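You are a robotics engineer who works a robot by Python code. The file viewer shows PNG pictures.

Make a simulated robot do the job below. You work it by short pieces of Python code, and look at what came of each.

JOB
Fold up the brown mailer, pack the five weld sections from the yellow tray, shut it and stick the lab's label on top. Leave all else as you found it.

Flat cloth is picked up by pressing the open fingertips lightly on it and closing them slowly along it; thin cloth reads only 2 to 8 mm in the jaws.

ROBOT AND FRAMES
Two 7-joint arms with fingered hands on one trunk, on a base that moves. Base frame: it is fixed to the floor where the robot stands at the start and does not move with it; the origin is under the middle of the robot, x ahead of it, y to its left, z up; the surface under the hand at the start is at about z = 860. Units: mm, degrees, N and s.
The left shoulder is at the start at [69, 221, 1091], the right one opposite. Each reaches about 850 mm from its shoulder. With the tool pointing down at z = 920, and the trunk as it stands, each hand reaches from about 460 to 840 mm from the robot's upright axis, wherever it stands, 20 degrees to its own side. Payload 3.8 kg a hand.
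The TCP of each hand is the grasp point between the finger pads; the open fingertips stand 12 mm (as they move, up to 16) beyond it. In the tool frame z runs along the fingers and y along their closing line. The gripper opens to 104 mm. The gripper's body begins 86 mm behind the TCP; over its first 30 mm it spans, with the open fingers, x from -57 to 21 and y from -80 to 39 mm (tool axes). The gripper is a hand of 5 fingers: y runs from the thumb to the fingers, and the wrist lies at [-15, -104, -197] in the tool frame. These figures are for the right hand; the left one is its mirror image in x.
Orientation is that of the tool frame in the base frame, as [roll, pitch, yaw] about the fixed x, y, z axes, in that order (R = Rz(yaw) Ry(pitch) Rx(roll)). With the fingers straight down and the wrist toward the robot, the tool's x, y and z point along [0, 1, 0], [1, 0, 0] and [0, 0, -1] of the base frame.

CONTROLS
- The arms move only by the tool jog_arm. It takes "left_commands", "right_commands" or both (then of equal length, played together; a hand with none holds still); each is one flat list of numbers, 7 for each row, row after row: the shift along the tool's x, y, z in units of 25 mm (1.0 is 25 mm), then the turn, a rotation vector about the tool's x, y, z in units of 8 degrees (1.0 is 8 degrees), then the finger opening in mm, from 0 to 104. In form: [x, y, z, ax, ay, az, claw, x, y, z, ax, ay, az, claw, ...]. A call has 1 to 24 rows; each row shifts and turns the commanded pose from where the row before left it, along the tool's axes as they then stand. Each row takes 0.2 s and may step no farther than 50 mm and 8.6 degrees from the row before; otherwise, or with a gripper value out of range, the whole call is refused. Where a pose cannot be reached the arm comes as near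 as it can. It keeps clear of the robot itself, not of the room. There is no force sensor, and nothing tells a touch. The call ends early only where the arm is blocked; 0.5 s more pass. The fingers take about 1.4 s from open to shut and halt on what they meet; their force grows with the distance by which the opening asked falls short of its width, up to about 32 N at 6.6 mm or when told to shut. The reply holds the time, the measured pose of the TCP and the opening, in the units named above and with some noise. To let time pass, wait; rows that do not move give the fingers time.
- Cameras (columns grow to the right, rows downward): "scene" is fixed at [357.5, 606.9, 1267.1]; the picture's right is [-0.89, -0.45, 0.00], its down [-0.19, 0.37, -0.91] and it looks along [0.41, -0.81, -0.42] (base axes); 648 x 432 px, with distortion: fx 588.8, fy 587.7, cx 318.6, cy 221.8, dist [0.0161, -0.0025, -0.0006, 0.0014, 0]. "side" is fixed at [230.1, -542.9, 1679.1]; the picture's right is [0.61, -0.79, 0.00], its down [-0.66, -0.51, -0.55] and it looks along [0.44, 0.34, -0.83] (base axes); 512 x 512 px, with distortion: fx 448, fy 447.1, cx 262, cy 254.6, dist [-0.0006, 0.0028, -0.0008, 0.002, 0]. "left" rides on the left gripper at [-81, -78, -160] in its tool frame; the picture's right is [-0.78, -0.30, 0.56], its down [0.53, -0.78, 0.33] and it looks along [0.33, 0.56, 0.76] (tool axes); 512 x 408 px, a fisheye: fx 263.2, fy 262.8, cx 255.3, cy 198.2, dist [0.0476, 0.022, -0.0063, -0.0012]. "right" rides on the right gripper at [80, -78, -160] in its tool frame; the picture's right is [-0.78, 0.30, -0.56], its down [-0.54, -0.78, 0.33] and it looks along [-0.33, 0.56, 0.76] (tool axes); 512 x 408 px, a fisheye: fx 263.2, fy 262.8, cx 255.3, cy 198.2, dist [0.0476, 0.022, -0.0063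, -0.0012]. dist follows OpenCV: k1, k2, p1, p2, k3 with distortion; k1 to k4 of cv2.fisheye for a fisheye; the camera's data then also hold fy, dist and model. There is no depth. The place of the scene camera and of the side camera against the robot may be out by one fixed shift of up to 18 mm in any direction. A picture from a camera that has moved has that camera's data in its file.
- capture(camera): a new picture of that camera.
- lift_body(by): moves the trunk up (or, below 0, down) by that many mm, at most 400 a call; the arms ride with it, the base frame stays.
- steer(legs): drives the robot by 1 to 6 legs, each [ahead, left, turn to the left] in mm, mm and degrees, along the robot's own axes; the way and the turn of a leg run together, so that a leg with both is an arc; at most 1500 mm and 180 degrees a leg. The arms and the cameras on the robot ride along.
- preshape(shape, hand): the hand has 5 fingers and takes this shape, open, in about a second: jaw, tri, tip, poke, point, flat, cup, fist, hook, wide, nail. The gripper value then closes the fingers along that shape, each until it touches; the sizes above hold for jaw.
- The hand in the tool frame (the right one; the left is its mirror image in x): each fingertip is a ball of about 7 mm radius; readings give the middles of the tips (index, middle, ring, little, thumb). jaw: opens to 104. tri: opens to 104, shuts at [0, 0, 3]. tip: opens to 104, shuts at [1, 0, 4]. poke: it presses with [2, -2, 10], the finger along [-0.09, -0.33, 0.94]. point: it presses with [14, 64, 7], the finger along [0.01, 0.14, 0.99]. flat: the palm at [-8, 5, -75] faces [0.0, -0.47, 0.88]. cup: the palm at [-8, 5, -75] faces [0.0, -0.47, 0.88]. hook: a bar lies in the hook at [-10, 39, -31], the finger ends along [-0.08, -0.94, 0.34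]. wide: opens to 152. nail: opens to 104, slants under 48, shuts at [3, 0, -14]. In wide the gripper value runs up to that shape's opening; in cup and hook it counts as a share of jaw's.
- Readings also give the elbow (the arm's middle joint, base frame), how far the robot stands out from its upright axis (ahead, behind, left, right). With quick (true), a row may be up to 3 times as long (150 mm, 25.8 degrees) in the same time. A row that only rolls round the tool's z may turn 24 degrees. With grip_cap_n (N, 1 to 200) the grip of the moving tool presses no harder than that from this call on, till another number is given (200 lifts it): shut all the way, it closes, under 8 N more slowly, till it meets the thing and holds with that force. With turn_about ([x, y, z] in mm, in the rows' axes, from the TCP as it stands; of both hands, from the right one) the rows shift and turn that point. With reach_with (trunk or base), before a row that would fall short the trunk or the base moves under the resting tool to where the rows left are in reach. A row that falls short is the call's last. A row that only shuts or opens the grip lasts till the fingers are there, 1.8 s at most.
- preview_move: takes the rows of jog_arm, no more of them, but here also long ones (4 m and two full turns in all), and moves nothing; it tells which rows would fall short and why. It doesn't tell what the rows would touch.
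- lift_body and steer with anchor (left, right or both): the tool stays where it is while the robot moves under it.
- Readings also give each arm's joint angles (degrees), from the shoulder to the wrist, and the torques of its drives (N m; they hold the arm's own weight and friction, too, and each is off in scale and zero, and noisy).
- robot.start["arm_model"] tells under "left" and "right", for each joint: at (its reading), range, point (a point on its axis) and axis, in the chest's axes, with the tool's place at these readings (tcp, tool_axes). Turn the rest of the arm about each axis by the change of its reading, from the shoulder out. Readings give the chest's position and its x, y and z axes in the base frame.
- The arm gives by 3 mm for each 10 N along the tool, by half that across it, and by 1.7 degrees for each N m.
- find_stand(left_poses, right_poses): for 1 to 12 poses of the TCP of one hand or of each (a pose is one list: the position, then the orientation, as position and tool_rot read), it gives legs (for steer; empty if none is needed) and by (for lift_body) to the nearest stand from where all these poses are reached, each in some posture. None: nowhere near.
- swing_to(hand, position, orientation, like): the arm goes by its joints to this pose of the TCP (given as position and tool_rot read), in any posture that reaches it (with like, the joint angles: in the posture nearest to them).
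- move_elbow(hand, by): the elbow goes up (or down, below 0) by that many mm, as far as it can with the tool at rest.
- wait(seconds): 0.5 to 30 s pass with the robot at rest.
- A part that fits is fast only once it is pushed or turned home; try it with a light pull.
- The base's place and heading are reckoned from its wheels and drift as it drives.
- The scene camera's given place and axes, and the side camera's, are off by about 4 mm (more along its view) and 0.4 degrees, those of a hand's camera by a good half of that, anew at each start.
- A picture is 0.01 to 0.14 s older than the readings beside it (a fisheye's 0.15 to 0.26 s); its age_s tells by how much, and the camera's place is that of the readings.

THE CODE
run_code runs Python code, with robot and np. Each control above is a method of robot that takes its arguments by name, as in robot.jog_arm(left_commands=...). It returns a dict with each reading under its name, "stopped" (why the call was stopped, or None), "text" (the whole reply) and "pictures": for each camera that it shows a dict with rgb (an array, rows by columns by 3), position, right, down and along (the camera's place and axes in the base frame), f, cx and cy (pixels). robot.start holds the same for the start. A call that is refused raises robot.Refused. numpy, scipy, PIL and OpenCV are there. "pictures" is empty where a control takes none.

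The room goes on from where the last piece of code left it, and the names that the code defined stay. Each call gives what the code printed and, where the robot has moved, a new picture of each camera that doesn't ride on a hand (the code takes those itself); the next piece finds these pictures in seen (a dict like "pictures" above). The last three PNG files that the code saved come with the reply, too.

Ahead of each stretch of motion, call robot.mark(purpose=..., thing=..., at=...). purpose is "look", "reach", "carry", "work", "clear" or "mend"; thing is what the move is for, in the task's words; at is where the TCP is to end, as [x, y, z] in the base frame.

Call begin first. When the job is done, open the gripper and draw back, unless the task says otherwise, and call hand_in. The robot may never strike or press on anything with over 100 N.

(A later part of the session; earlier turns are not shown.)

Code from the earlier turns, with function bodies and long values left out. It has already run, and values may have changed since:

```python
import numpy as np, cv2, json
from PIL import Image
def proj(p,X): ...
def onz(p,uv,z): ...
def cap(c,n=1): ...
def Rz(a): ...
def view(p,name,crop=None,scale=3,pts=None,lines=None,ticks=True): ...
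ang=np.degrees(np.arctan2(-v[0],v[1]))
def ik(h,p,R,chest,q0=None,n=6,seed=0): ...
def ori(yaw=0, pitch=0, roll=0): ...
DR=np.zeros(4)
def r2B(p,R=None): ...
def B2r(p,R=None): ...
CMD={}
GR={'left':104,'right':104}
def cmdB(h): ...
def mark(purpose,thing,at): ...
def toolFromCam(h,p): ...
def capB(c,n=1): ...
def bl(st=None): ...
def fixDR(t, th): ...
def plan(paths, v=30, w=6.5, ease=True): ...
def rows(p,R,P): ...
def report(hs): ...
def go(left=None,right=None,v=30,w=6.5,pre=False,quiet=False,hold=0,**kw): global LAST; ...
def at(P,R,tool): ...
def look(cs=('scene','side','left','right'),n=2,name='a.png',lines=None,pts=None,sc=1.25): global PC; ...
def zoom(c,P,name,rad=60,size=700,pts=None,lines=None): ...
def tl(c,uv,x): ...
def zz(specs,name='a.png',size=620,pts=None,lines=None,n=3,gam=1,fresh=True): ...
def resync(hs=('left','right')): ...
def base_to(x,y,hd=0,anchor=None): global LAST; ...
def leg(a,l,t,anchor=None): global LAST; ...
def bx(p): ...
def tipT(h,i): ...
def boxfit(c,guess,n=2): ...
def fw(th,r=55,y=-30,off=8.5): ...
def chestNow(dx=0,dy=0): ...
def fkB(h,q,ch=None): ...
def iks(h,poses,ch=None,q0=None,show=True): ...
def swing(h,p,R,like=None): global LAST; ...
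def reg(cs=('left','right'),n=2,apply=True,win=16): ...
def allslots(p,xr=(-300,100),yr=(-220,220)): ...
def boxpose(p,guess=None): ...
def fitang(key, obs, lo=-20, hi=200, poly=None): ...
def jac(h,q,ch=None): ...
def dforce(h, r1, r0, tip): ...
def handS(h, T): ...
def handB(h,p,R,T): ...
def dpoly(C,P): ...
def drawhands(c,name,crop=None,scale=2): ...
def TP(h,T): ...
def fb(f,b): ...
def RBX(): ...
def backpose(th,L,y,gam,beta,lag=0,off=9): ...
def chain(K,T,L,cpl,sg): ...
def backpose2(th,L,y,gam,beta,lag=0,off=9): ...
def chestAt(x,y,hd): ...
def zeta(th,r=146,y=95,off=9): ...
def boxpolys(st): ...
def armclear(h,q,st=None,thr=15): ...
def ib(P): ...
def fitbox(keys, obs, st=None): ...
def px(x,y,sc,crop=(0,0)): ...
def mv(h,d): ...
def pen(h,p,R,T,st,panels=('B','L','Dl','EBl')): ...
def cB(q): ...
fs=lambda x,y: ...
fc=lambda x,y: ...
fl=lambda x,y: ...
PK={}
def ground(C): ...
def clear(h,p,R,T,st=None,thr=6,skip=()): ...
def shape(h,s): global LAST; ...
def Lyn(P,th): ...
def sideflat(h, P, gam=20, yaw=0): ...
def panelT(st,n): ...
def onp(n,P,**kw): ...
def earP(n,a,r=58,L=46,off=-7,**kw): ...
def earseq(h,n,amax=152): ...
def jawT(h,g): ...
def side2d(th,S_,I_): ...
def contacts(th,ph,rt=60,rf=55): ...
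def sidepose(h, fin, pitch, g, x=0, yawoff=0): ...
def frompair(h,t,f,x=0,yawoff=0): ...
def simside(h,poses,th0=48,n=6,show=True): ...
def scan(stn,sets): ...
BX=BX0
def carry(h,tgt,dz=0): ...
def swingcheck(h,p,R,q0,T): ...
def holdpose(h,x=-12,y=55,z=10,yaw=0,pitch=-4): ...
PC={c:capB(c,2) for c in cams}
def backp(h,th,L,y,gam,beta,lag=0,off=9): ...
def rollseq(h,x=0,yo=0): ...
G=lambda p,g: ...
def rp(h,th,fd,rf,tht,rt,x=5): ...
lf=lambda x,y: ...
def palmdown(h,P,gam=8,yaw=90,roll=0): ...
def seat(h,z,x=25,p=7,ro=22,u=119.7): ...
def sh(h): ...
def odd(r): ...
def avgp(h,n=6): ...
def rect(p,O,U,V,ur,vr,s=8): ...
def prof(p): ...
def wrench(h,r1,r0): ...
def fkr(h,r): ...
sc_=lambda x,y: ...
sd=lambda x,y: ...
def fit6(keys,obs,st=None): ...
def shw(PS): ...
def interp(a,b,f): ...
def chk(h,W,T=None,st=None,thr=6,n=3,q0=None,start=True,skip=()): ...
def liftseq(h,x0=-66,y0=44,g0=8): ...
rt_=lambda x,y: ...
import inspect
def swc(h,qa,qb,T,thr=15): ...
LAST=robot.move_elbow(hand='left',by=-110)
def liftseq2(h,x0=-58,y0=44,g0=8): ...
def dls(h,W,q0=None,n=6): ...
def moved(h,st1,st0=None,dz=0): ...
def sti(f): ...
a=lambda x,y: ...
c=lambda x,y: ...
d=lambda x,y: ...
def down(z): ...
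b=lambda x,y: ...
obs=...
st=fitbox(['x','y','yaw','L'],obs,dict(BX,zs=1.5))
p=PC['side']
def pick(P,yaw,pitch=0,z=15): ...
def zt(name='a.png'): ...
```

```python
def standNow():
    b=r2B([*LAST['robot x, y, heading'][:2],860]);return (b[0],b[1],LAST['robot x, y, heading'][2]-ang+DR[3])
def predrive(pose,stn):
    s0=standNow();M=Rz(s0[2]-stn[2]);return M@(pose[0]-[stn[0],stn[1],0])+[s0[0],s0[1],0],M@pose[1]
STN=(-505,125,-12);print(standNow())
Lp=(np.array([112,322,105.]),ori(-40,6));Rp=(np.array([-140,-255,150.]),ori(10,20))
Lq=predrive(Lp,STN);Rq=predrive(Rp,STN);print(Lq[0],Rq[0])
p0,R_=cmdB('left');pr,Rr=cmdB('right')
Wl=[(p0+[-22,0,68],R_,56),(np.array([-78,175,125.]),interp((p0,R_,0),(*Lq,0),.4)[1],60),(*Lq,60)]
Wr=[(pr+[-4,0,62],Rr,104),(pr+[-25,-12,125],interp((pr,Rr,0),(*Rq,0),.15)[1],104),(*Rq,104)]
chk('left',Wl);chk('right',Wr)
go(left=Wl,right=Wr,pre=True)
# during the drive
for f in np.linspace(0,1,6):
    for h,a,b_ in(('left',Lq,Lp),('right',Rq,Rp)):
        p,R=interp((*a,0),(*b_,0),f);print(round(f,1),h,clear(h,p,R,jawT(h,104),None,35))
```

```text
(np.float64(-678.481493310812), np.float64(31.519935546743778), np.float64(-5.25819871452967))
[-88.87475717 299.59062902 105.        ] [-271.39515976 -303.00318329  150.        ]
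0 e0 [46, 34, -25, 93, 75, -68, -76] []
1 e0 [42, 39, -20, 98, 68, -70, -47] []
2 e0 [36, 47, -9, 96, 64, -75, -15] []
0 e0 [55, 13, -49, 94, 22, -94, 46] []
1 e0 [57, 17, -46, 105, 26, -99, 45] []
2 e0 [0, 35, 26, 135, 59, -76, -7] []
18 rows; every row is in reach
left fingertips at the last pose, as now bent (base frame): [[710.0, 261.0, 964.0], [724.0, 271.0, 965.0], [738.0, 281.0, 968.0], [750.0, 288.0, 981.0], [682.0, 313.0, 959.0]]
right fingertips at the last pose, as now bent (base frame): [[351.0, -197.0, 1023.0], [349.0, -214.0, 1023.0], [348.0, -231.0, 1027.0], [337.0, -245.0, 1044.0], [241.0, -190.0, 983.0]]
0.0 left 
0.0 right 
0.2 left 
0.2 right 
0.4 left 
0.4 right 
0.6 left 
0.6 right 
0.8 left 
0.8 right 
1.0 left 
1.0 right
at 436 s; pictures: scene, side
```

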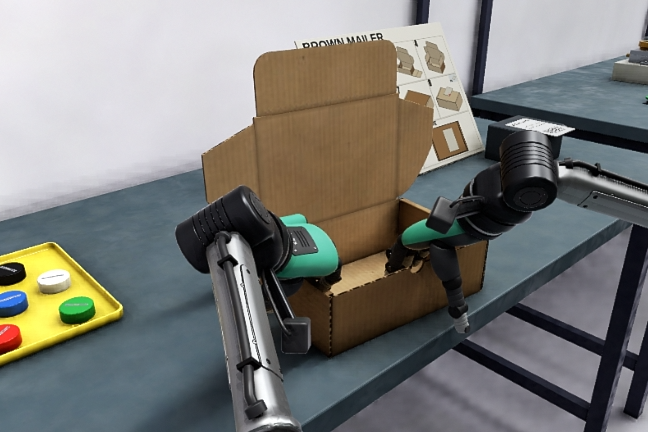

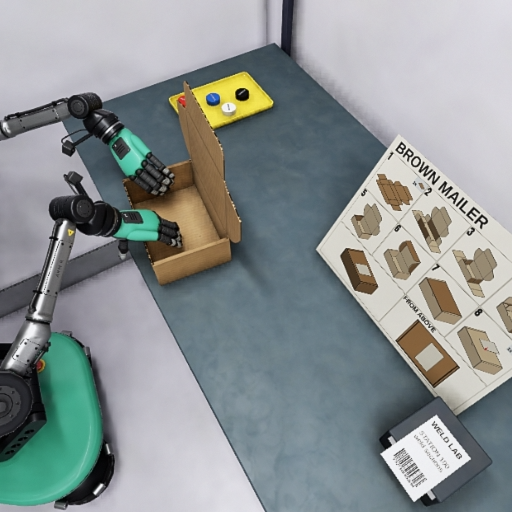

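```python
mark('clear','brown mailer',Lq[0])
go(left=Wl,right=Wr,v=28)
mark('reach','weld sections',Lp[0])
shape('left','tri');print(LAST['left_fingertips'])
look(lines=bl())
```

```text
left pos [-88.5 299.5 105.4] err [ 0.4 -0.1  0.4] [-0.1 -0.2 -0.1] grip 58.3 q [ 36  49 -11  96  66 -73 -14] elb [-482.  454.  166.]
   tips [[-61.6, 274.7, 104.8], [-51.0, 288.6, 106.5], [-42.0, 302.8, 109.2], [-32.5, 313.8, 122.0], [-119.8, 319.6, 97.8]]
right pos [-273.4 -303.1  145.5] err [-2.  -0.1 -4.5] [ 0.2 -0.3 -0. ] grip 102.0 q [-19  56  33 136  67 -56   3] elb [-727. -437.  173.]
   tips [[-221.7, -281.7, 162.9], [-215.3, -296.9, 161.9], [-210.8, -313.9, 166.5], [-216.5, -329.8, 182.7], [-325.3, -317.6, 122.9]]
[[-8.5, 57.4, 2.9], [9.1, 58.7, 4.5], [26.5, -7.5, -50.3], [37.0, -8.9, -57.5], [0.1, -59.6, 2.3]]
at 442 s; pictures: scene, side, a.png
```

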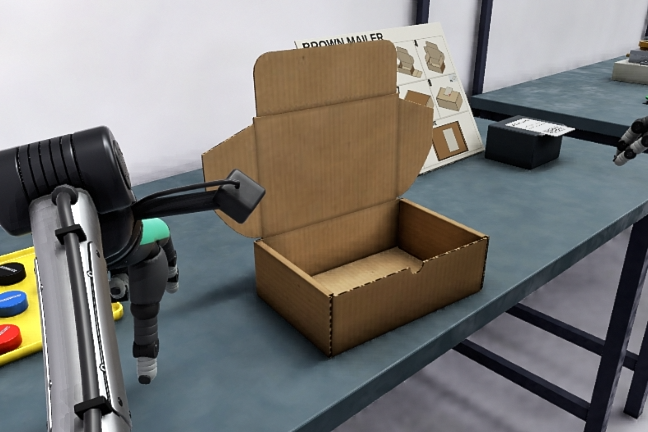

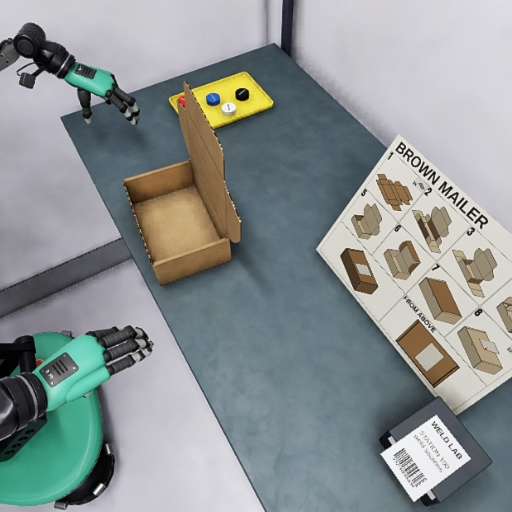

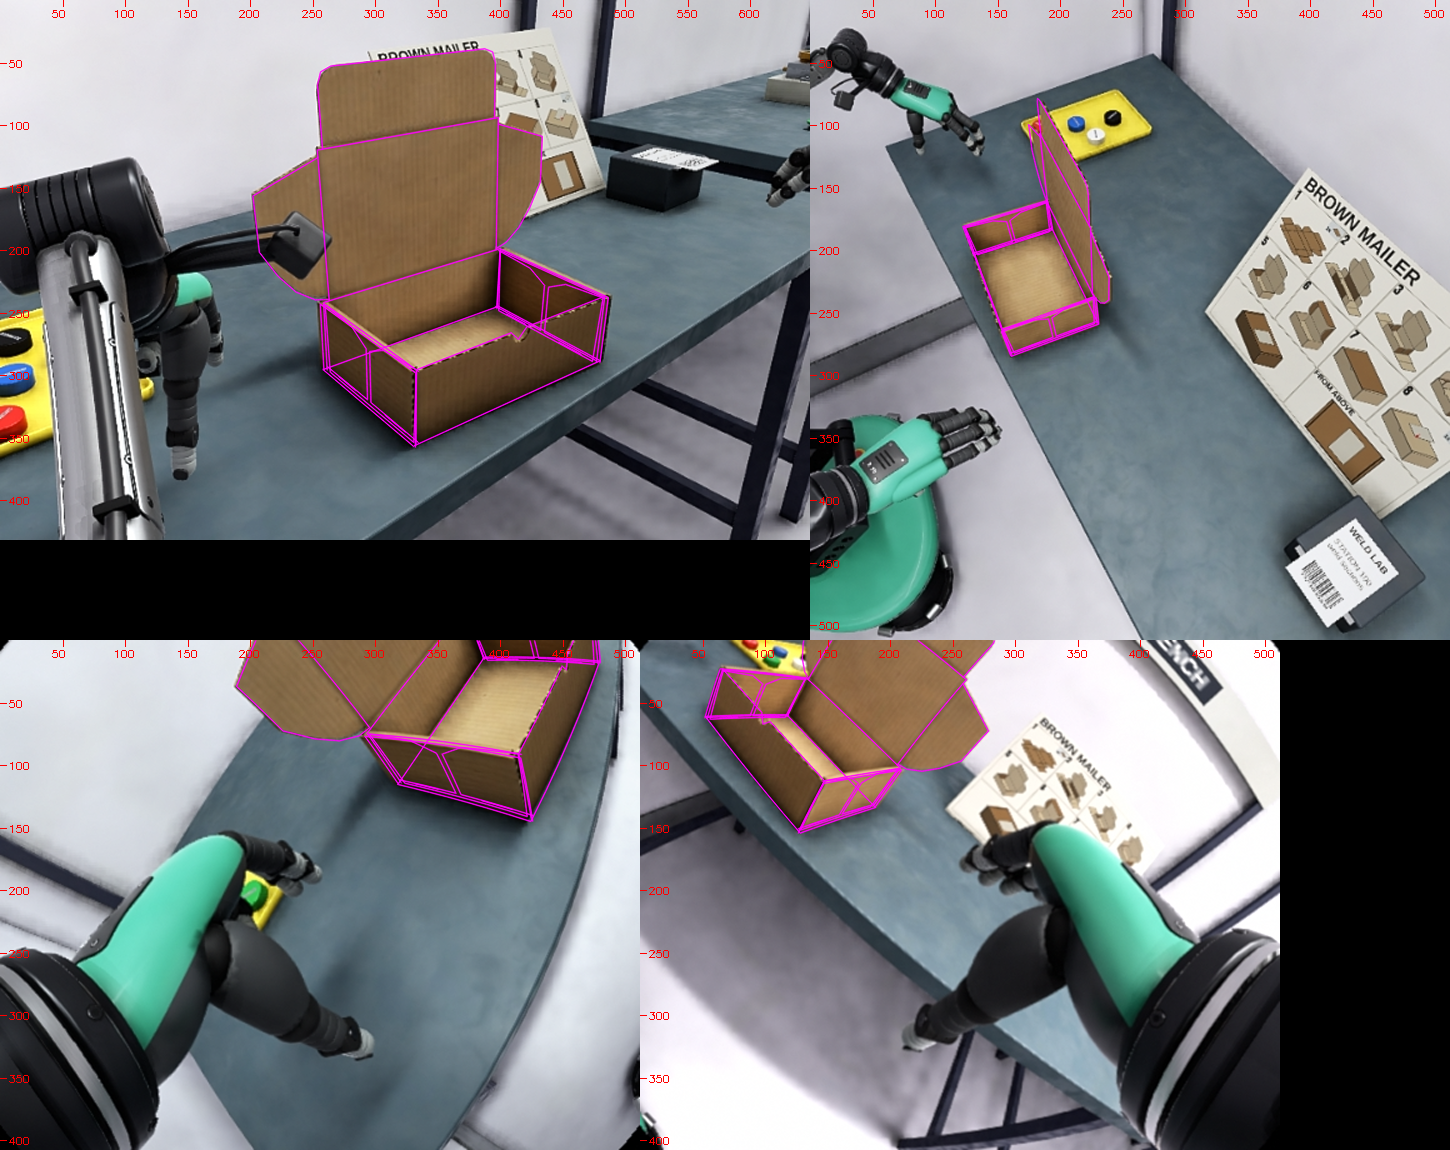

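```python
p=PC['side']
for uv in((0,318),(60,293),(125,265)): print('skirting foot',onz(p,uv,-860).round())
for uv in((62,117),(275,44),(398,136),(262,510)): print('table',onz(p,uv,0).round())
print(LAST['stands out'])
for P in PK.values(): print(onz(p,proj(p,P)[0],19).round(),end=' ')
Image.fromarray(np.zeros((4,4,3),np.uint8)).save('a.png')
```

```text
skirting foot [[-753.  584. -860.]]
skirting foot [[-505.  583. -860.]]
skirting foot [[-214.  587. -860.]]
table [[-194.  510.    0.]]
table [[495. 535.   0.]]
table [[573.   7.   0.]]
table [[-159. -584.    0.]]
[639.0, 392.0, 512.0, 548.0]
[[131. 308.  19.]] [[219. 307.  19.]] [[126. 394.  19.]] [[199. 366.  19.]] [[281. 347.  19.]]
at 442 s; pictures: none, as the robot has not moved
```

```python
def elbmax(h,p,R,ch):
    o=[]
    for q0 in([40,40,-40,100,70,-70,20],[20,60,-10,100,70,-70,0],[60,20,-50,90,40,-70,20],[30,80,-30,100,100,-50,-20]):
        e,q=ik(h,p,R,ch,np.array(q0,float),n=1);o.append((round(e),int(q[1]),int(fkB(h,q,ch)[2][3][1])))
    return o
for stn in((-495,60,-10),(-495,75,-12)):
    ch=chestAt(*stn);print(stn)
    for k,yw in(('green',-40),('red',-20),('black',0)): print(k,elbmax('left',*pick(PK[k],yw,6,60),ch))
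    print('box',elbmax('left',*pick(bx((-10,60,0)),-50,6,120),ch))
    scan(stn,[('tray','left',[pick(PK[k],0,6) for k in('green','white','red','blue','black')])])
    s0=standNow();M=Rz(stn[2]-s0[2]);f=lambda P:(M@(P-[s0[0],s0[1],0])+[stn[0],stn[1],0]).round()
    print('after drive: elbow',f(r2B(LAST['left_elbow'])),'left',f(cmdB('left')[0]),'right',f(cmdB('right')[0]))
    for t in np.linspace(0,1,6):
        s_=np.array(s0)+(np.array(stn)-s0)*t;M=Rz(s_[2]-s0[2])
        for h in('left','right'):
            p,R=cmdB(h);t_=clear(h,M@(p-[s0[0],s0[1],0])+[s_[0],s_[1],0],M@R,jawT(h,104),None,40)
            if t_:print(round(t,1),h,t_)
```

```text
(-495, 60, -10)
green [(0, 51, 471), (0, 50, 469), (0, 47, 458), (0, 62, 500)]
red [(0, 60, 507), (0, 60, 506), (0, 48, 473), (0, 74, 532)]
black [(0, 36, 387), (0, 33, 378), (0, 31, 372), (0, 39, 397)]
box [(0, 47, 443), (0, 49, 451), (0, 50, 454), (0, 55, 465)]
(-495, 60, -10)
   tray e0 q4 45..99 q6 -61 elbz 157
after drive: elbow [-264.  465.  166.] left [115. 278. 105.] right [-117. -307.  150.]
(-495, 75, -12)
green [(0, 54, 488), (0, 53, 487), (0, 47, 468), (0, 65, 516)]
red [(0, 62, 524), (0, 62, 522), (0, 46, 479), (0, 78, 548)]
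black [(0, 38, 403), (0, 35, 394), (0, 35, 392), (0, 40, 411)]
box [(0, 46, 446), (0, 50, 457), (0, 50, 457), (0, 55, 471)]
(-495, 75, -12)
   tray e0 q4 50..101 q6 -61 elbz 161
after drive: elbow [-250.  471.  166.] left [122. 272. 105.] right [-130. -305.  150.]
at 442 s; pictures: none, as the robot has not moved
```

```python
mark('reach','weld sections',[115,278,105])
base_to(-495,60,-10);report(['left','right'])
look(lines=bl(),pts=np.array(list(PK.values())))
```

```text
base None [-496.   58.    0.] -9.9
left pos [114.5 278.7 106.2] err [1.4 0.8 1.2] [ 0.2 -0.1 -0.1] grip 102.0 q [ 36  50 -11  96  65 -74 -14] elb [-260.  463.  169.]
   tips [[155.6, 235.6, 109.1], [166.5, 249.7, 107.9], [119.5, 305.1, 160.1], [125.6, 316.2, 166.9], [67.5, 314.9, 98.6]]
right pos [-119.2 -307.3  146.3] err [-2.   0.9 -3.7] [ 0.2 -0.3 -0.1] grip 102.0 q [-20  56  33 136  67 -56   2] elb [-579. -402.  174.]
   tips [[-65.8, -290.1, 163.7], [-61.3, -306.9, 163.5], [-57.6, -323.1, 167.3], [-64.6, -338.5, 183.5], [-172.0, -317.4, 123.7]]
at 444 s; pictures: scene, side, a.png
```

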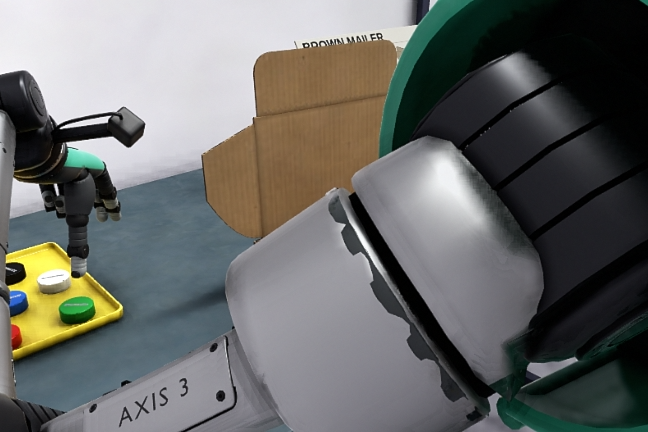

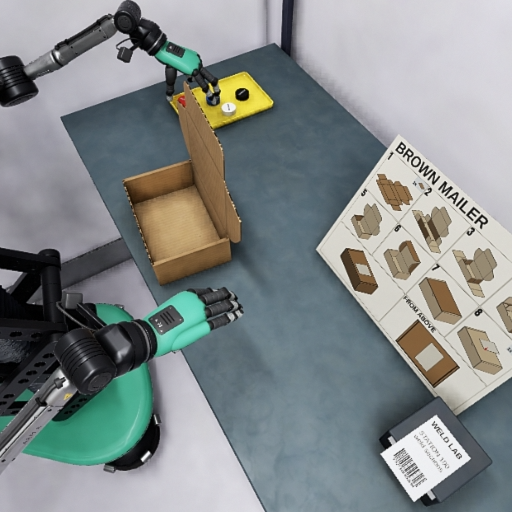

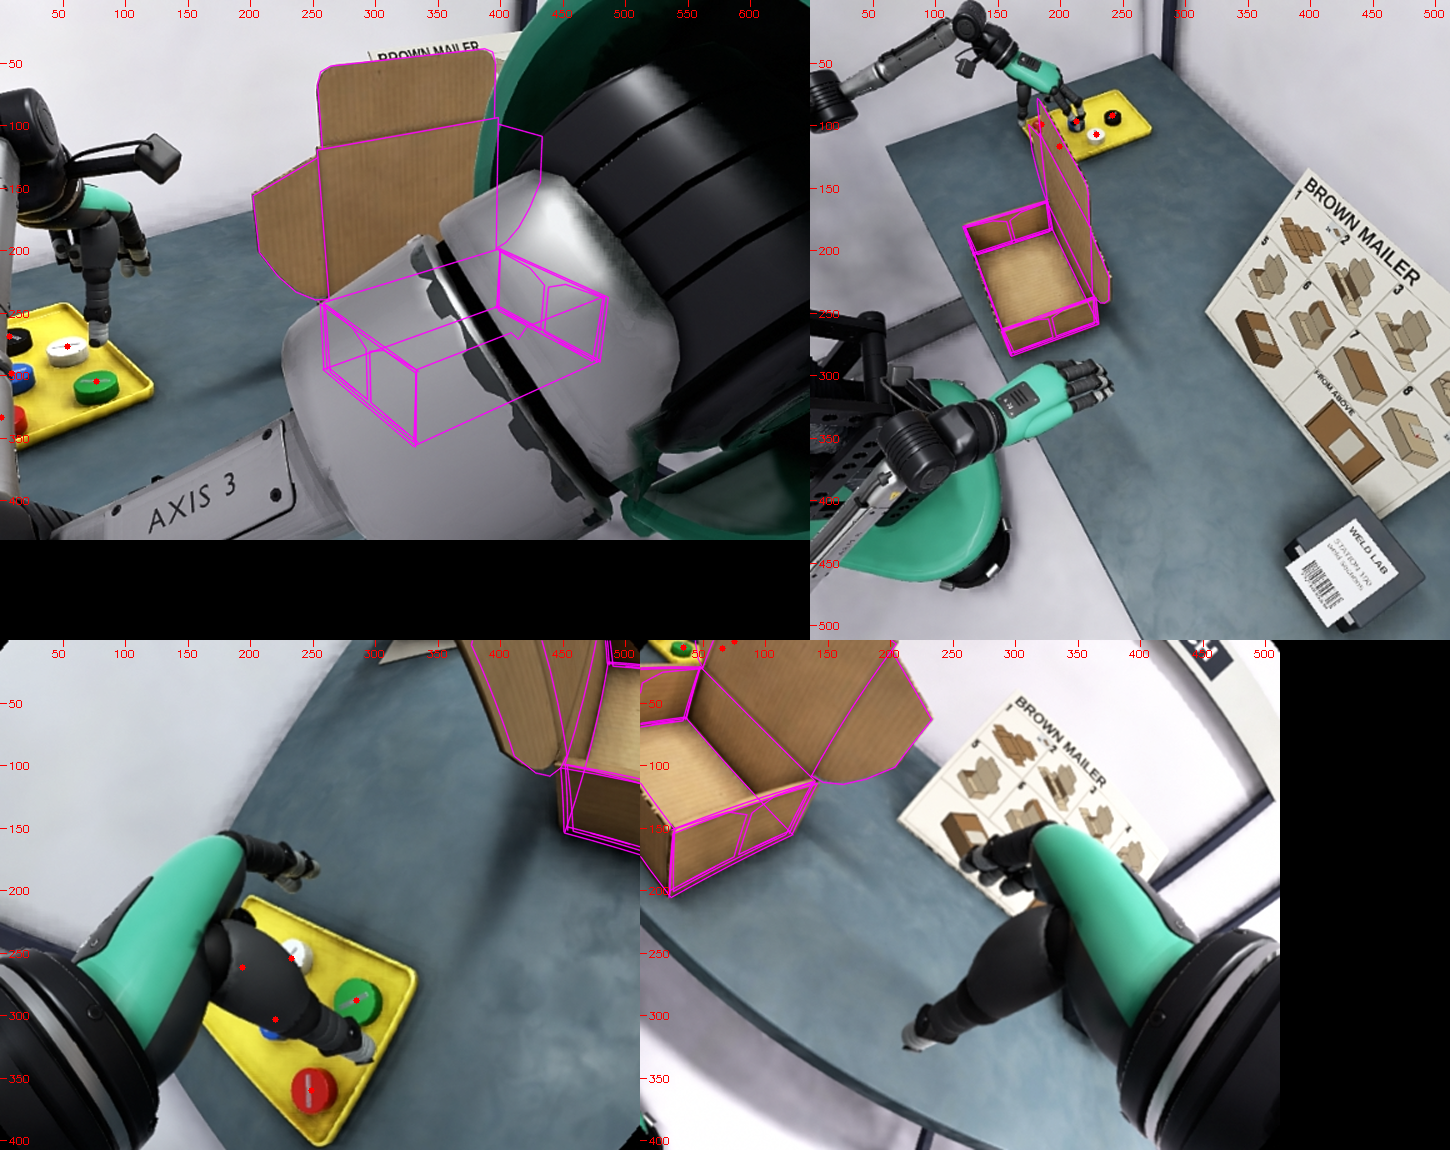

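```python
PC['left']=capB('left',4);PC['scene']=capB('scene',4)
def topview(cs,name='a.png',z=19.,rr=(20,),s=3.2,keys=None):
    ims=[]
    for c in cs:
        im,u,v=rect(PC[c],np.array([0,0,z]),[0,-1,0],[1,0,0],(-460,-240),(70,360),s);im=np.ascontiguousarray(np.clip(im,0,255).astype(np.uint8))
        for k,P in PK.items():
            for r in rr: cv2.circle(im,(int((-P[1]+460)*s*16),int((360-P[0])*s*16)),int(r*s*16),(255,0,255),1,cv2.LINE_AA,4)
        for x in range(80,360,20): cv2.putText(im,str(x),(0,int((360-x)*s)+4),0,.35,(255,0,0),1);cv2.line(im,(25,int((360-x)*s)),(32,int((360-x)*s)),(255,0,0),1)
        for y in range(240,460,20): cv2.putText(im,str(y),(int((460-y)*s)-10,12),0,.35,(255,0,0),1);cv2.line(im,(int((460-y)*s),15),(int((460-y)*s),22),(255,0,0),1)
        ims.append(im)
    Image.fromarray(np.concatenate(ims,1)).save(name)
topview(('left','scene'))
view(G(PC['left'],.7),'b.png',(370,0,512,190),5,lines=bl())
```

```text
at 444 s; pictures: a.png, b.png
```

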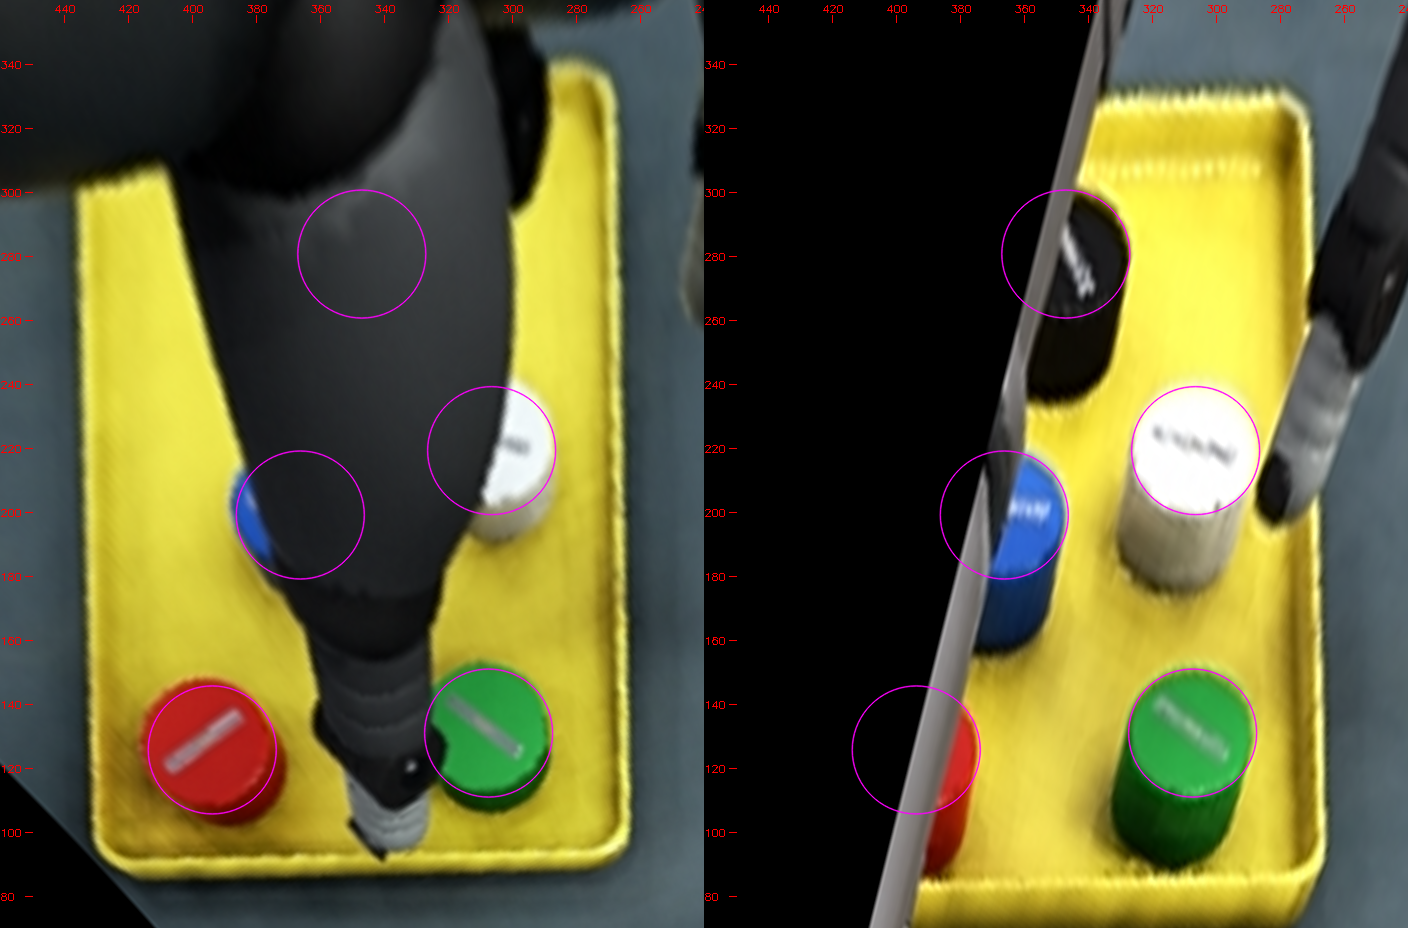

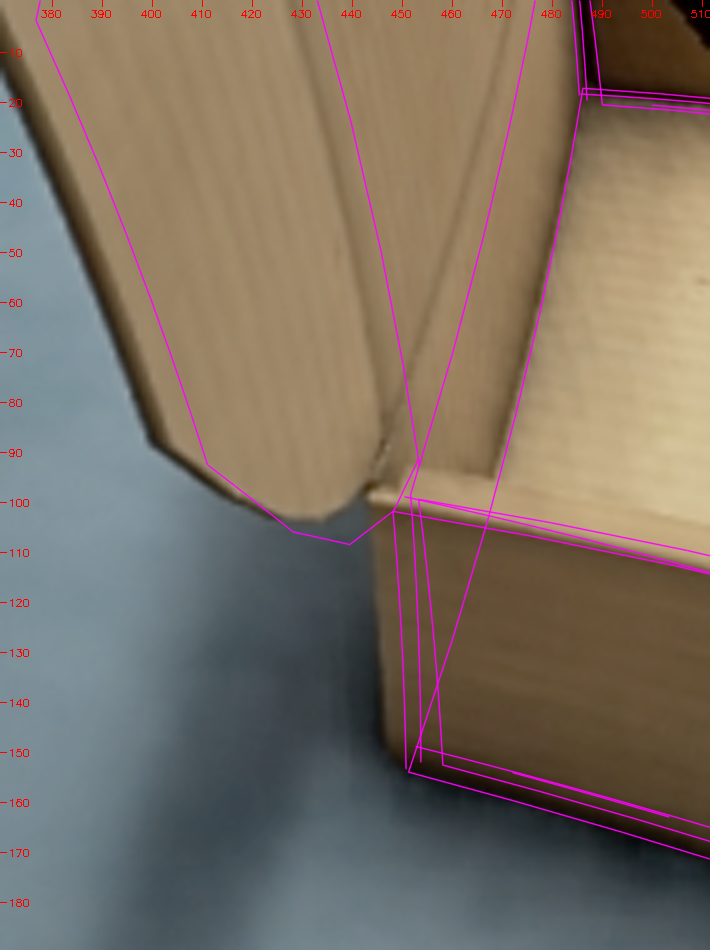

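```python
DR[0]-=2.2;DR[1]-=1.3
def triT(g):
    T=jawT('left',g).copy();T[0,0]=-8.5;T[1,0]=9.1;T[2]=[26.5,-7.5,-50.3];T[3]=[37,-8.9,-57.5];return T
def smooth(W,r=45,n=5):
    # W: list of (p,R,g) incl. start; rounds the corners
    out=[]
    for i in range(1,len(W)-1):
        a,b,c=W[i-1],W[i],W[i+1];rr=r[i-1] if isinstance(r,(list,tuple)) else r
        la=np.linalg.norm(b[0]-a[0]);lc=np.linalg.norm(c[0]-b[0]);fa=min(.5 if i>1 else .8,rr/max(la,1e-6));fc=min(.5 if i<len(W)-2 else .8,rr/max(lc,1e-6))
        mix=lambda u,v,f:(*interp(u,v,f),u[2]+(v[2]-u[2])*f)
        A=mix(b,a,fa);C=mix(b,c,fc)
        for t in np.linspace(0,1,n): out.append(mix(mix(A,b,t),mix(b,C,t),t))
    return out+[W[-1]]
def cur(h): return (*cmdB(h),GR[h])
YW=dict(green=-38,white=-8,blue=-5,black=0,red=-45)
PL=dict(green=((-17,-82),-12),white=((-17,-12),-15),blue=((-19,58),-25),black=((12,-47),-8),red=((12,23),-20))
ORD=['green','white','blue','black','red'];ZG=17.5;PT=4
def gp(k,z=ZG,g=52): return (np.array([*PK[k][:2],z]),ori(YW[k],PT),g)
def pp(k,z=ZG+.7,g=0): return (bx((*PL[k][0],z)),RBX()@ori(PL[k][1],PT),g)
def mixR(a,b,f): return interp(a,b,f)[1]
def carrypath(k):
    a,b=gp(k,g=0),pp(k)
    return smooth([a,(a[0]+[-6,0,62],a[1],0),(np.array([-62,262,125.]),mixR(a,b,.55),0),(pp(k,122)[0]+[-6,0,0],b[1],0),pp(k,45)],r=[35,90,45])
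def backpath(k0,k1):
    a,b=pp(k0,g=49),gp(k1)
    return smooth([a,(pp(k0,118)[0]+[-6,0,0],a[1],52),(np.array([-62,262,120.]),mixR(a,b,.45),52),gp(k1,72),gp(k1,34)],r=[35,90,30])
def chk2(h,W,Tf,thr=8,q0=None,disc=False,ch=None):
    q=np.array(LAST[h+'_joint angles'] if q0 is None else q0,float);ch=ch or chestNow();s={};em=0;ey=0
    for i,w in enumerate(W):
        e,q=ik(h,w[0],w[1],ch,q,n=1);em=max(em,e);ey=max(ey,abs(fkB(h,q,ch)[2][3][1]))
        t=clear(h,w[0],w[1],Tf(w[2]),None,thr)+' '+armclear(h,q,None,15)
        if disc:
            for n_,P in boxpolys(dict(BX,zs=1.5)).items():
                if n_[0]!='s' and n_!='base':
                    d=dpoly(w[0][None]+[0,0,-6.5],P)[0]-23
                    if d<thr:t+=' disc/%s:%.0f'%(n_,d)
        for x in t.split():
            a,b=x.split(':');s[a]=min(s.get(a,(99,0)),(float(b),i))
    print('e%.0f elbow y %.0f'%(em,ey),q.round().astype(int).tolist(),s);return q
def dense(W,st=15):
    o=[W[0]]
    for a,b in zip(W[:-1],W[1:]):
        n=max(1,int(np.linalg.norm(b[0]-a[0])/st))
        o+=[(*interp(a,b,f),a[2]+(b[2]-a[2])*f) for f in np.linspace(0,1,n+1)[1:]]
    return o
PK0=dict(PK);q=None
for i,k in enumerate(ORD):
    PK.pop(k)
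    print(k,'carry',end=' ');q=chk2('left',dense(carrypath(k))+[pp(k,g=49)] if False else dense(smooth([cur('left'),cur('left'),cur('left')])[:1]),lambda g:triT(max(g,39)),q0=q) if False else q
    PK[k]=PK0[k];W=dense(carrypath(k))+[pp(k,g=49)];PK.pop(k)
    q=chk2('left',W,lambda g:triT(max(g,39)),q0=q,disc=True)
    if i<4:
        PK.update({k:PK0[k]});W=dense(backpath(k,ORD[i+1]));PK.pop(k);print('  back',end=' ');q=chk2('left',W[:-2],triT,q0=q)
PK.update(PK0)
```

```text
green carry e3 elbow y 524 [84, 18, -99, 111, 33, -83, 93] {'index2/Ir': (6.0, 37), 'index1/Ir': (5.0, 37), 'thumb3/base': (2.0, 37), 'middle3/base': (3.0, 37), 'index3/base': (4.0, 37), 'thumb1/F': (4.0, 37), 'thumb3/table': (5.0, 37), 'thumb2/F': (6.0, 37), 'middle3/table': (6.0, 37), 'index3/table': (7.0, 37), 'thumb3/F': (8.0, 37), 'index1/EBr': (8.0, 37), 'index3/Ir': (8.0, 37)}
  back e7 elbow y 551 [110, 51, -126, 72, 86, -31, 31] {}
white carry e6 elbow y 552 [111, 24, -124, 123, 41, -64, 109] {'thumb3/base': (2.0, 38), 'middle3/base': (3.0, 38), 'index3/base': (4.0, 38), 'thumb1/F': (5.0, 38), 'thumb3/table': (5.0, 38), 'middle3/table': (6.0, 38), 'thumb2/F': (7.0, 38), 'index3/table': (7.0, 38)}
  back e7 elbow y 553 [113, 59, -129, 76, 85, -31, 30] {}
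blue carry e4 elbow y 554 [111, 45, -127, 131, 33, -54, 91] {'thumb3/base': (2.0, 33), 'middle3/base': (3.0, 33), 'index3/base': (4.0, 33), 'thumb1/F': (5.0, 33), 'thumb3/table': (5.0, 33), 'middle3/table': (6.0, 33), 'index3/table': (7.0, 33), 'thumb2/F': (7.0, 33)}
  back e5 elbow y 553 [99, 40, -118, 43, 100, -35, 17] {}
black carry e3 elbow y 549 [109, 16, -121, 112, 47, -68, 110] {'thumb3/base': (2.0, 45), 'middle3/base': (3.0, 45), 'index3/base': (4.0, 45), 'thumb3/table': (5.0, 45), 'middle3/table': (6.0, 45), 'index3/table': (7.0, 45)}
  back e0 elbow y 557 [112, 71, -124, 75, 134, -43, -54] {}
red carry e0 elbow y 557 [105, 37, -119, 122, 37, -59, 92] {'thumb3/base': (2.0, 32), 'middle3/base': (3.0, 32), 'index3/base': (4.0, 32), 'thumb3/table': (5.0, 32), 'middle3/table': (6.0, 32), 'index3/table': (7.0, 32)}
at 444 s; pictures: none, as the robot has not moved
```

```python
PL=dict(green=((-14,-78),-8),white=((-15,-8),-20),blue=((-16,61),-25),black=((16,-43),-8),red=((16,27),-15))
for k in ORD: p,R,_=pp(k);print(k,[x for x in clear('left',p,R,triT(49),None,10).split() if 'base' not in x and 'table' not in x])
h='left';k='green'
mark('reach','weld section (green)',gp(k)[0])
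go(left=smooth([cur(h),gp(k,62),gp(k,34)],r=25),v=25,quiet=True)
PC['left']=capB('left',2);topview(('left',),'a.png');report([h]);print(LAST['left_fingertips'])
```

```text
green ['thumb1/F:7', 'thumb2/F:9']
white ['thumb1/F:8', 'thumb2/F:10']
blue ['little1/Il:5', 'little2/Il:5', 'little3/Il:6', 'little2/EFl:8', 'little3/EFl:8', 'thumb1/F:8', 'little2/EBl:10']
black ['middle1/B:5', 'middle2/B:6', 'middle3/B:7']
red ['middle1/B:4', 'middle2/B:5', 'middle3/B:7']
left pos [133.8 308.   34.3] err [2.7 0.5 0.3] [-0.1 -0.1 -0.1] grip 43.9 q [ 34  47 -13  85  66 -68 -24] elb [-268.  451.  155.]
   tips [[149.4, 286.1, 33.4], [160.1, 298.7, 34.5], [140.3, 334.7, 90.9], [145.8, 344.5, 96.5], [112.8, 323.1, 30.2]]
[[-7.6, 25.7, 2.7], [9.0, 26.4, 1.7], [25.1, -7.3, -57.3], [36.2, -8.6, -63.0], [-1.0, -26.1, 2.2]]
at 446 s; pictures: scene, side, a.png
```

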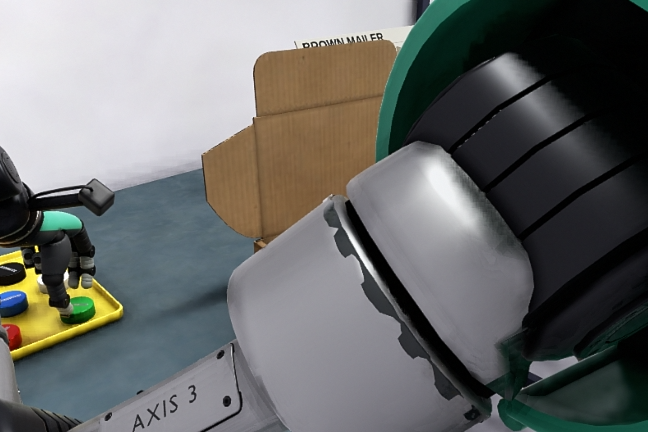

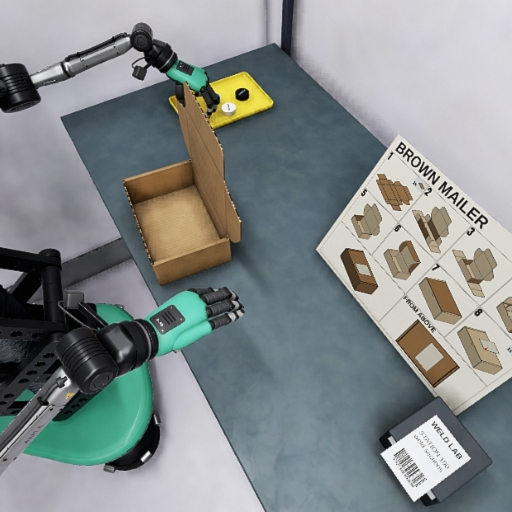

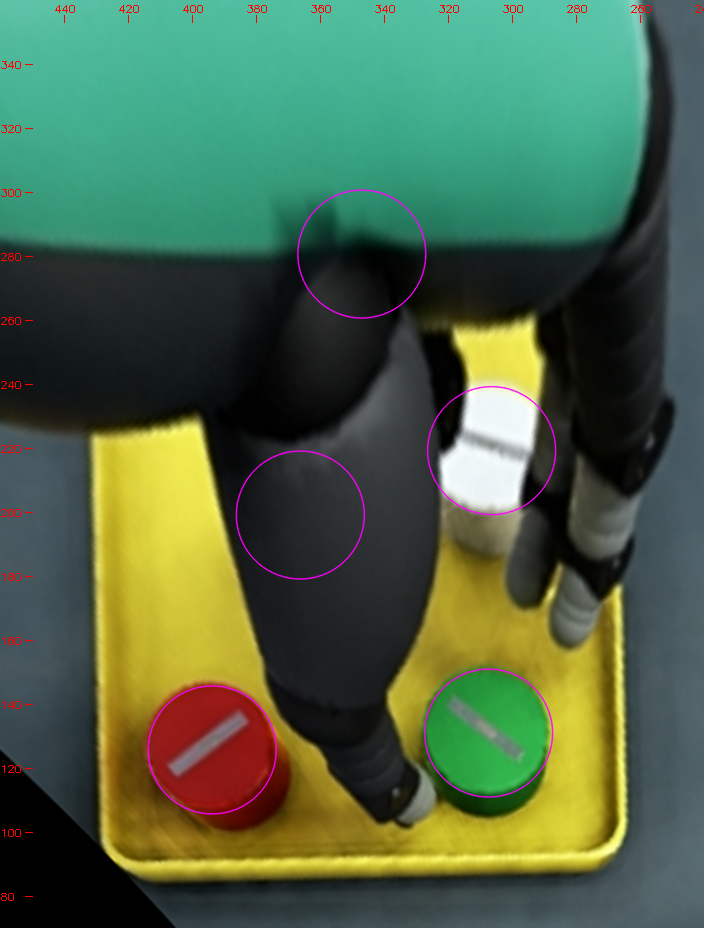

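```python
PC['left']=capB('left',2)
p,R=cmdB(h)
T1=p+np.array(LAST['left_fingertips'])[[0,1,4]]@R.T;T2=p+triT(52)[[0,1,4]]@R.T
Image.fromarray(np.concatenate([view(G(PC['left'],.7),None,(190,160,330,300),5,pts=T1),view(G(PC['left'],.7),None,(190,160,330,300),5,pts=T2)],1)).save('a.png')
r=robot.capture(camera='left');print({k:v for k,v in r.items() if 'left' in k})
print(GR)
```

```text
{}
{'left': np.float64(52.0), 'right': np.float64(104.0)}
at 446 s; pictures: a.png
```

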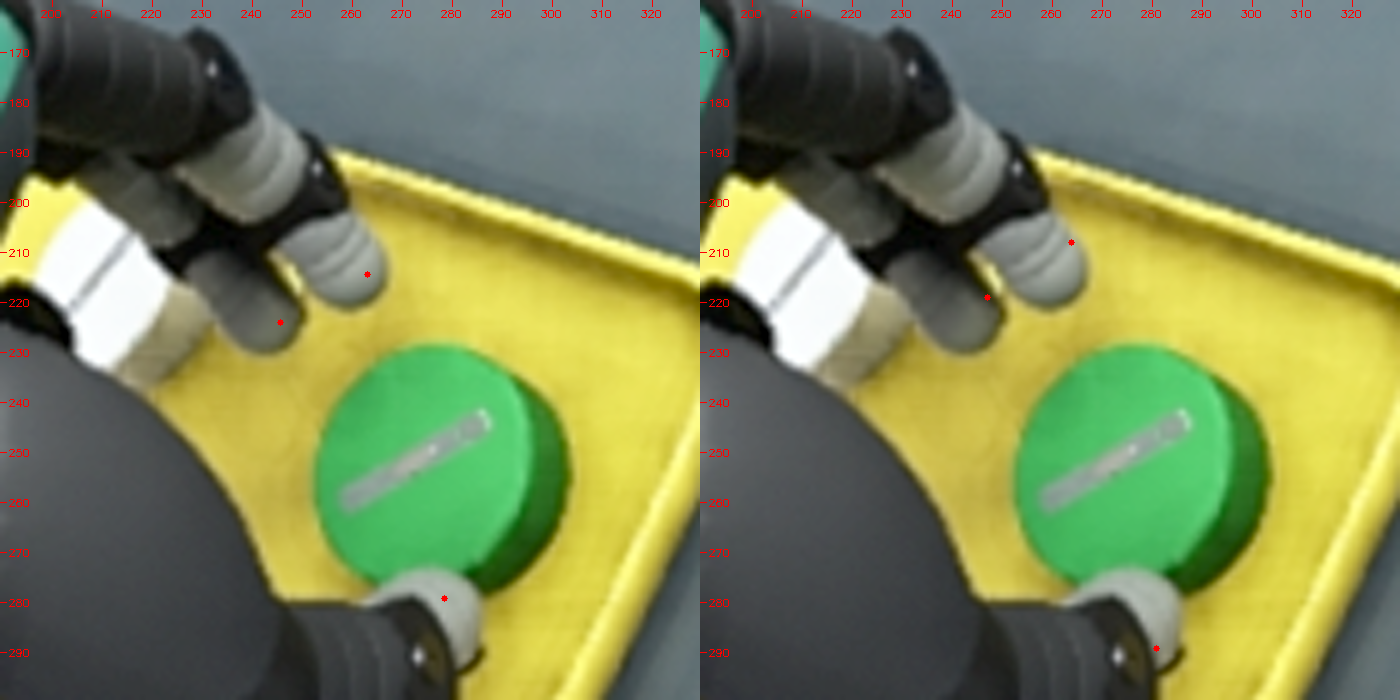

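```python
go(left=[gp(k,30,62)],v=10,hold=1);print(LAST['left_fingertips'])
```

```text
left pos [134.4 309.4  32.2] err [3.3 1.9 2.2] [-0.1 -0.1 -0.1] grip 61.0 q [ 34  47 -13  85  66 -67 -24] elb [-268.  452.  155.]
   tips [[158.9, 279.4, 31.0], [169.7, 292.7, 30.3], [141.2, 335.9, 86.9], [146.3, 345.3, 93.1], [103.8, 333.3, 26.0]]
[[-8.5, 37.7, 3.9], [8.7, 37.9, 4.6], [25.1, -7.0, -55.3], [35.6, -8.3, -61.7], [0.0, -39.1, 3.4]]
at 447 s; pictures: scene, side
```

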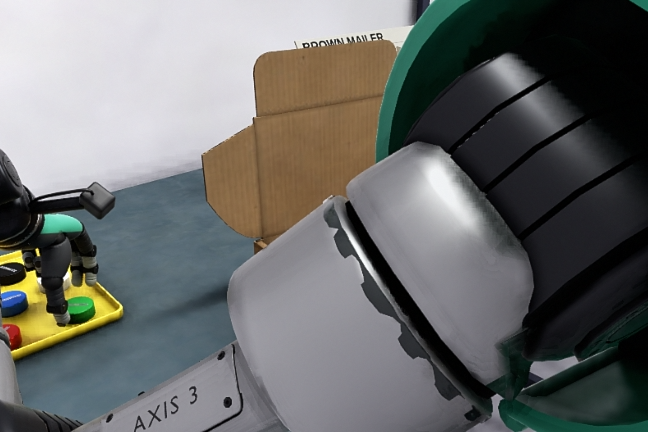

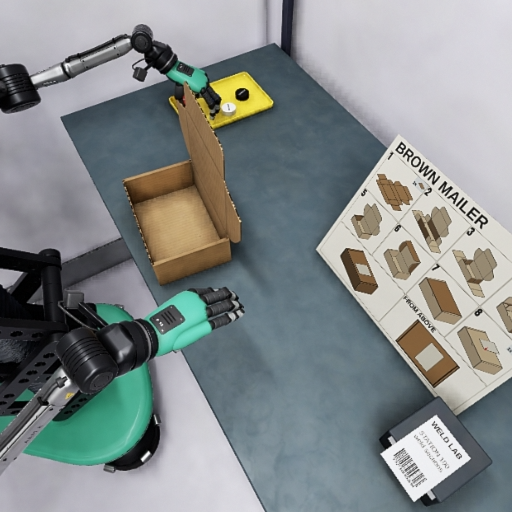

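```python
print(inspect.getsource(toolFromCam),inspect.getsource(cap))
c0=cmdB(h)[0];ps=[r2B(toolFromCam(h,cap(h,1))[0]) for _ in range(8)];print(np.round(ps,1).tolist(),np.mean(ps,0)-c0)
```

```text
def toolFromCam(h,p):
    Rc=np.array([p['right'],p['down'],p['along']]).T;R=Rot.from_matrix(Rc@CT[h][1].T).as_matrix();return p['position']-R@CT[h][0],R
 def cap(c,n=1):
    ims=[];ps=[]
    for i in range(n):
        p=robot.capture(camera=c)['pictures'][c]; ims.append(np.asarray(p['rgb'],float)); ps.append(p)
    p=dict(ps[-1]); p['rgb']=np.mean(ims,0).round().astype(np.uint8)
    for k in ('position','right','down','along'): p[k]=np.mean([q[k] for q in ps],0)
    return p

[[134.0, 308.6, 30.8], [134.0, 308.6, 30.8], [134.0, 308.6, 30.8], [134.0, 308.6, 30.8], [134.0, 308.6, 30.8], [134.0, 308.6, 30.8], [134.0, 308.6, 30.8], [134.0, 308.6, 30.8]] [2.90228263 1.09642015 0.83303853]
at 447 s; pictures: none, as the robot has not moved
```

```python
CMD[h]=B2r(np.array([134.1,308.8,31.2]),cmdB(h)[1])
ZG=16.5
def gp(k,z=None,g=54): return (np.array([*PK0[k][:2],ZG if z is None else z]),ori(YW[k],PT),g)
def pp(k,z=None,g=0): return (bx((*PL[k][0],ZG+.7 if z is None else z)),RBX()@ori(PL[k][1],PT),g)
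go(left=[gp(k,27,54),gp(k,None,54)],v=7,ease=False) if False else None
robot.mark(purpose='reach',thing='weld section (green)',at=[float(round(v)) for v in B2r(gp(k)[0])])
GR[h]=54
go(left=[gp(k,28,54),gp(k)],v=6);print(LAST['left_fingertips'])
def grip(h,g,capn=None):
    global LAST
    LAST=robot.jog_arm(**{h+'_commands':[0,0,0,0,0,0,float(g)]},**({} if capn is None else dict(grip_cap_n=capn)));GR[h]=g;print('grip',LAST[h+'_grip_width'],LAST['stopped'],np.round(LAST[h+'_fingertips'],1).tolist())
if LAST['left_grip_width']>47: grip(h,0,15)
zz([('left',gp(k)[0],60),('scene',gp(k)[0],60)],size=600,gam=.8)
```

```text
left pos [130.1 306.2  17.5] err [-1.  -1.3  1. ] [ 0.  -0.1 -0.1] grip 52.9 q [ 32  47 -13  85  65 -66 -25] elb [-272.  450.  145.]
   tips [[151.7, 278.1, 15.6], [162.2, 292.7, 15.5], [136.9, 332.6, 72.2], [142.3, 342.4, 78.3], [104.4, 327.7, 12.1]]
[[-8.8, 34.2, 4.3], [9.2, 33.4, 4.4], [25.1, -7.0, -55.3], [36.1, -8.3, -61.5], [1.1, -33.7, 3.0]]
grip 31.8 None [[-9.2, 19.6, 4.1], [8.3, 21.3, 4.0], [25.8, -6.6, -58.5], [36.1, -7.9, -65.1], [-0.1, -26.5, 3.5]]
at 449 s; pictures: scene, side, a.png
```

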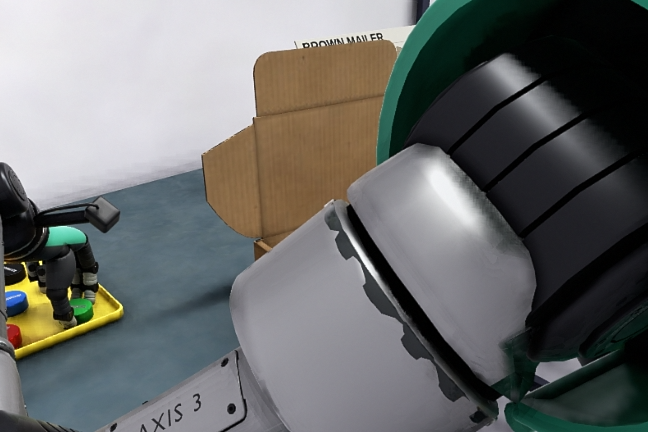

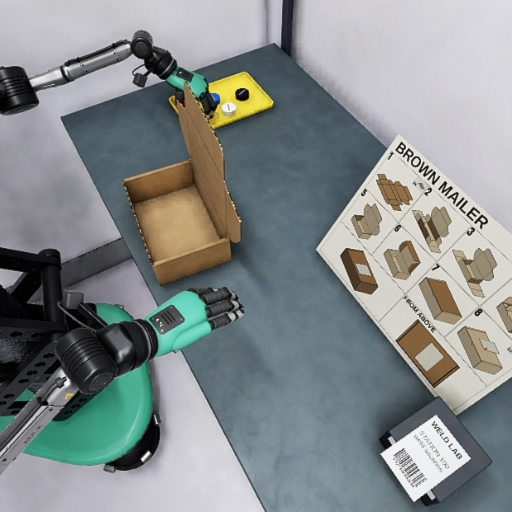

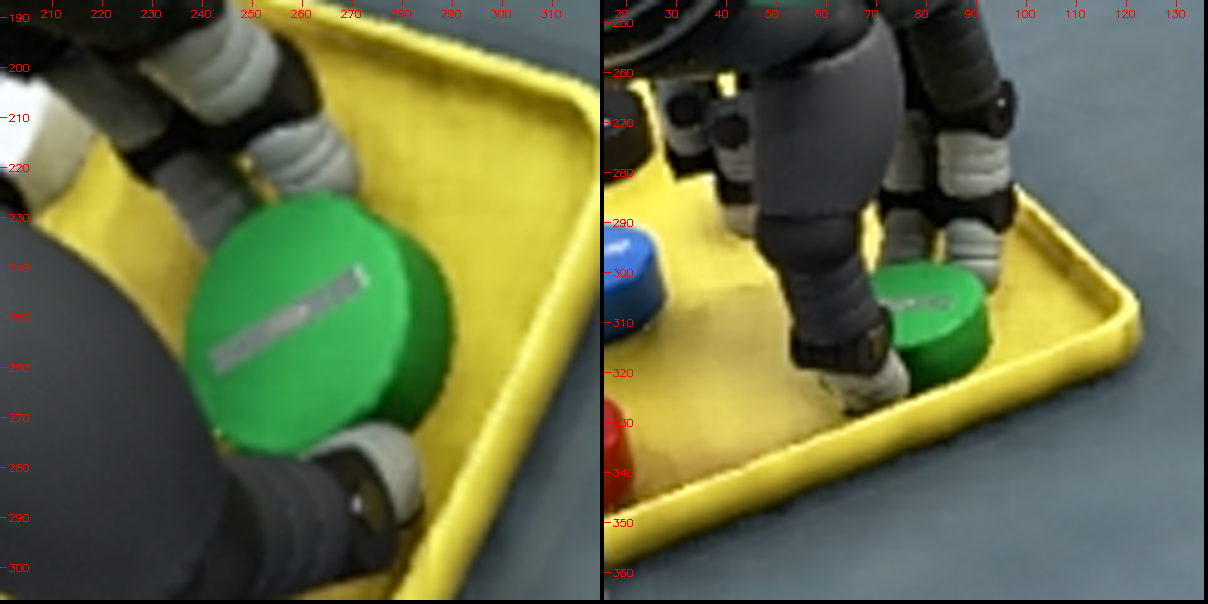

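```python
def carrypath(k):
    a,b=gp(k,g=0),pp(k)
    return smooth([a,(a[0]+[-4,0,62],a[1],0),(np.array([-62,262,128.]),mixR(a,b,.55),0),(pp(k,126)[0]+[-2,0,0],b[1],0),pp(k,42)],r=[35,90,40])
mark('carry','weld section (green)',pp(k)[0])
go(left=carrypath(k),v=40);print(LAST['left_fingertips'])
ok=28<LAST['left_grip_width']<38
zz([('left',pp(k)[0],110),('side',pp(k)[0],130)],size=600,gam=.8,lines=bl())
```

```text
left pos [-80.5 -82.2  39.2] err [ 0.3 -1.8 -2.8] [ 0.4  0.1 -0.2] grip 30.4 q [ 56  14 -71 112  14 -99  71] elb [-189.  276.  138.]
   tips [[-63.0, -94.5, 36.5], [-57.9, -78.6, 36.1], [-83.4, -56.1, 103.6], [-81.5, -45.2, 110.0], [-106.1, -76.5, 34.0]]
[[-8.3, 19.5, 3.9], [8.4, 21.0, 4.6], [25.2, -4.3, -64.7], [36.3, -4.4, -71.0], [-0.1, -26.5, 3.5]]
at 454 s; pictures: scene, side, a.png
```

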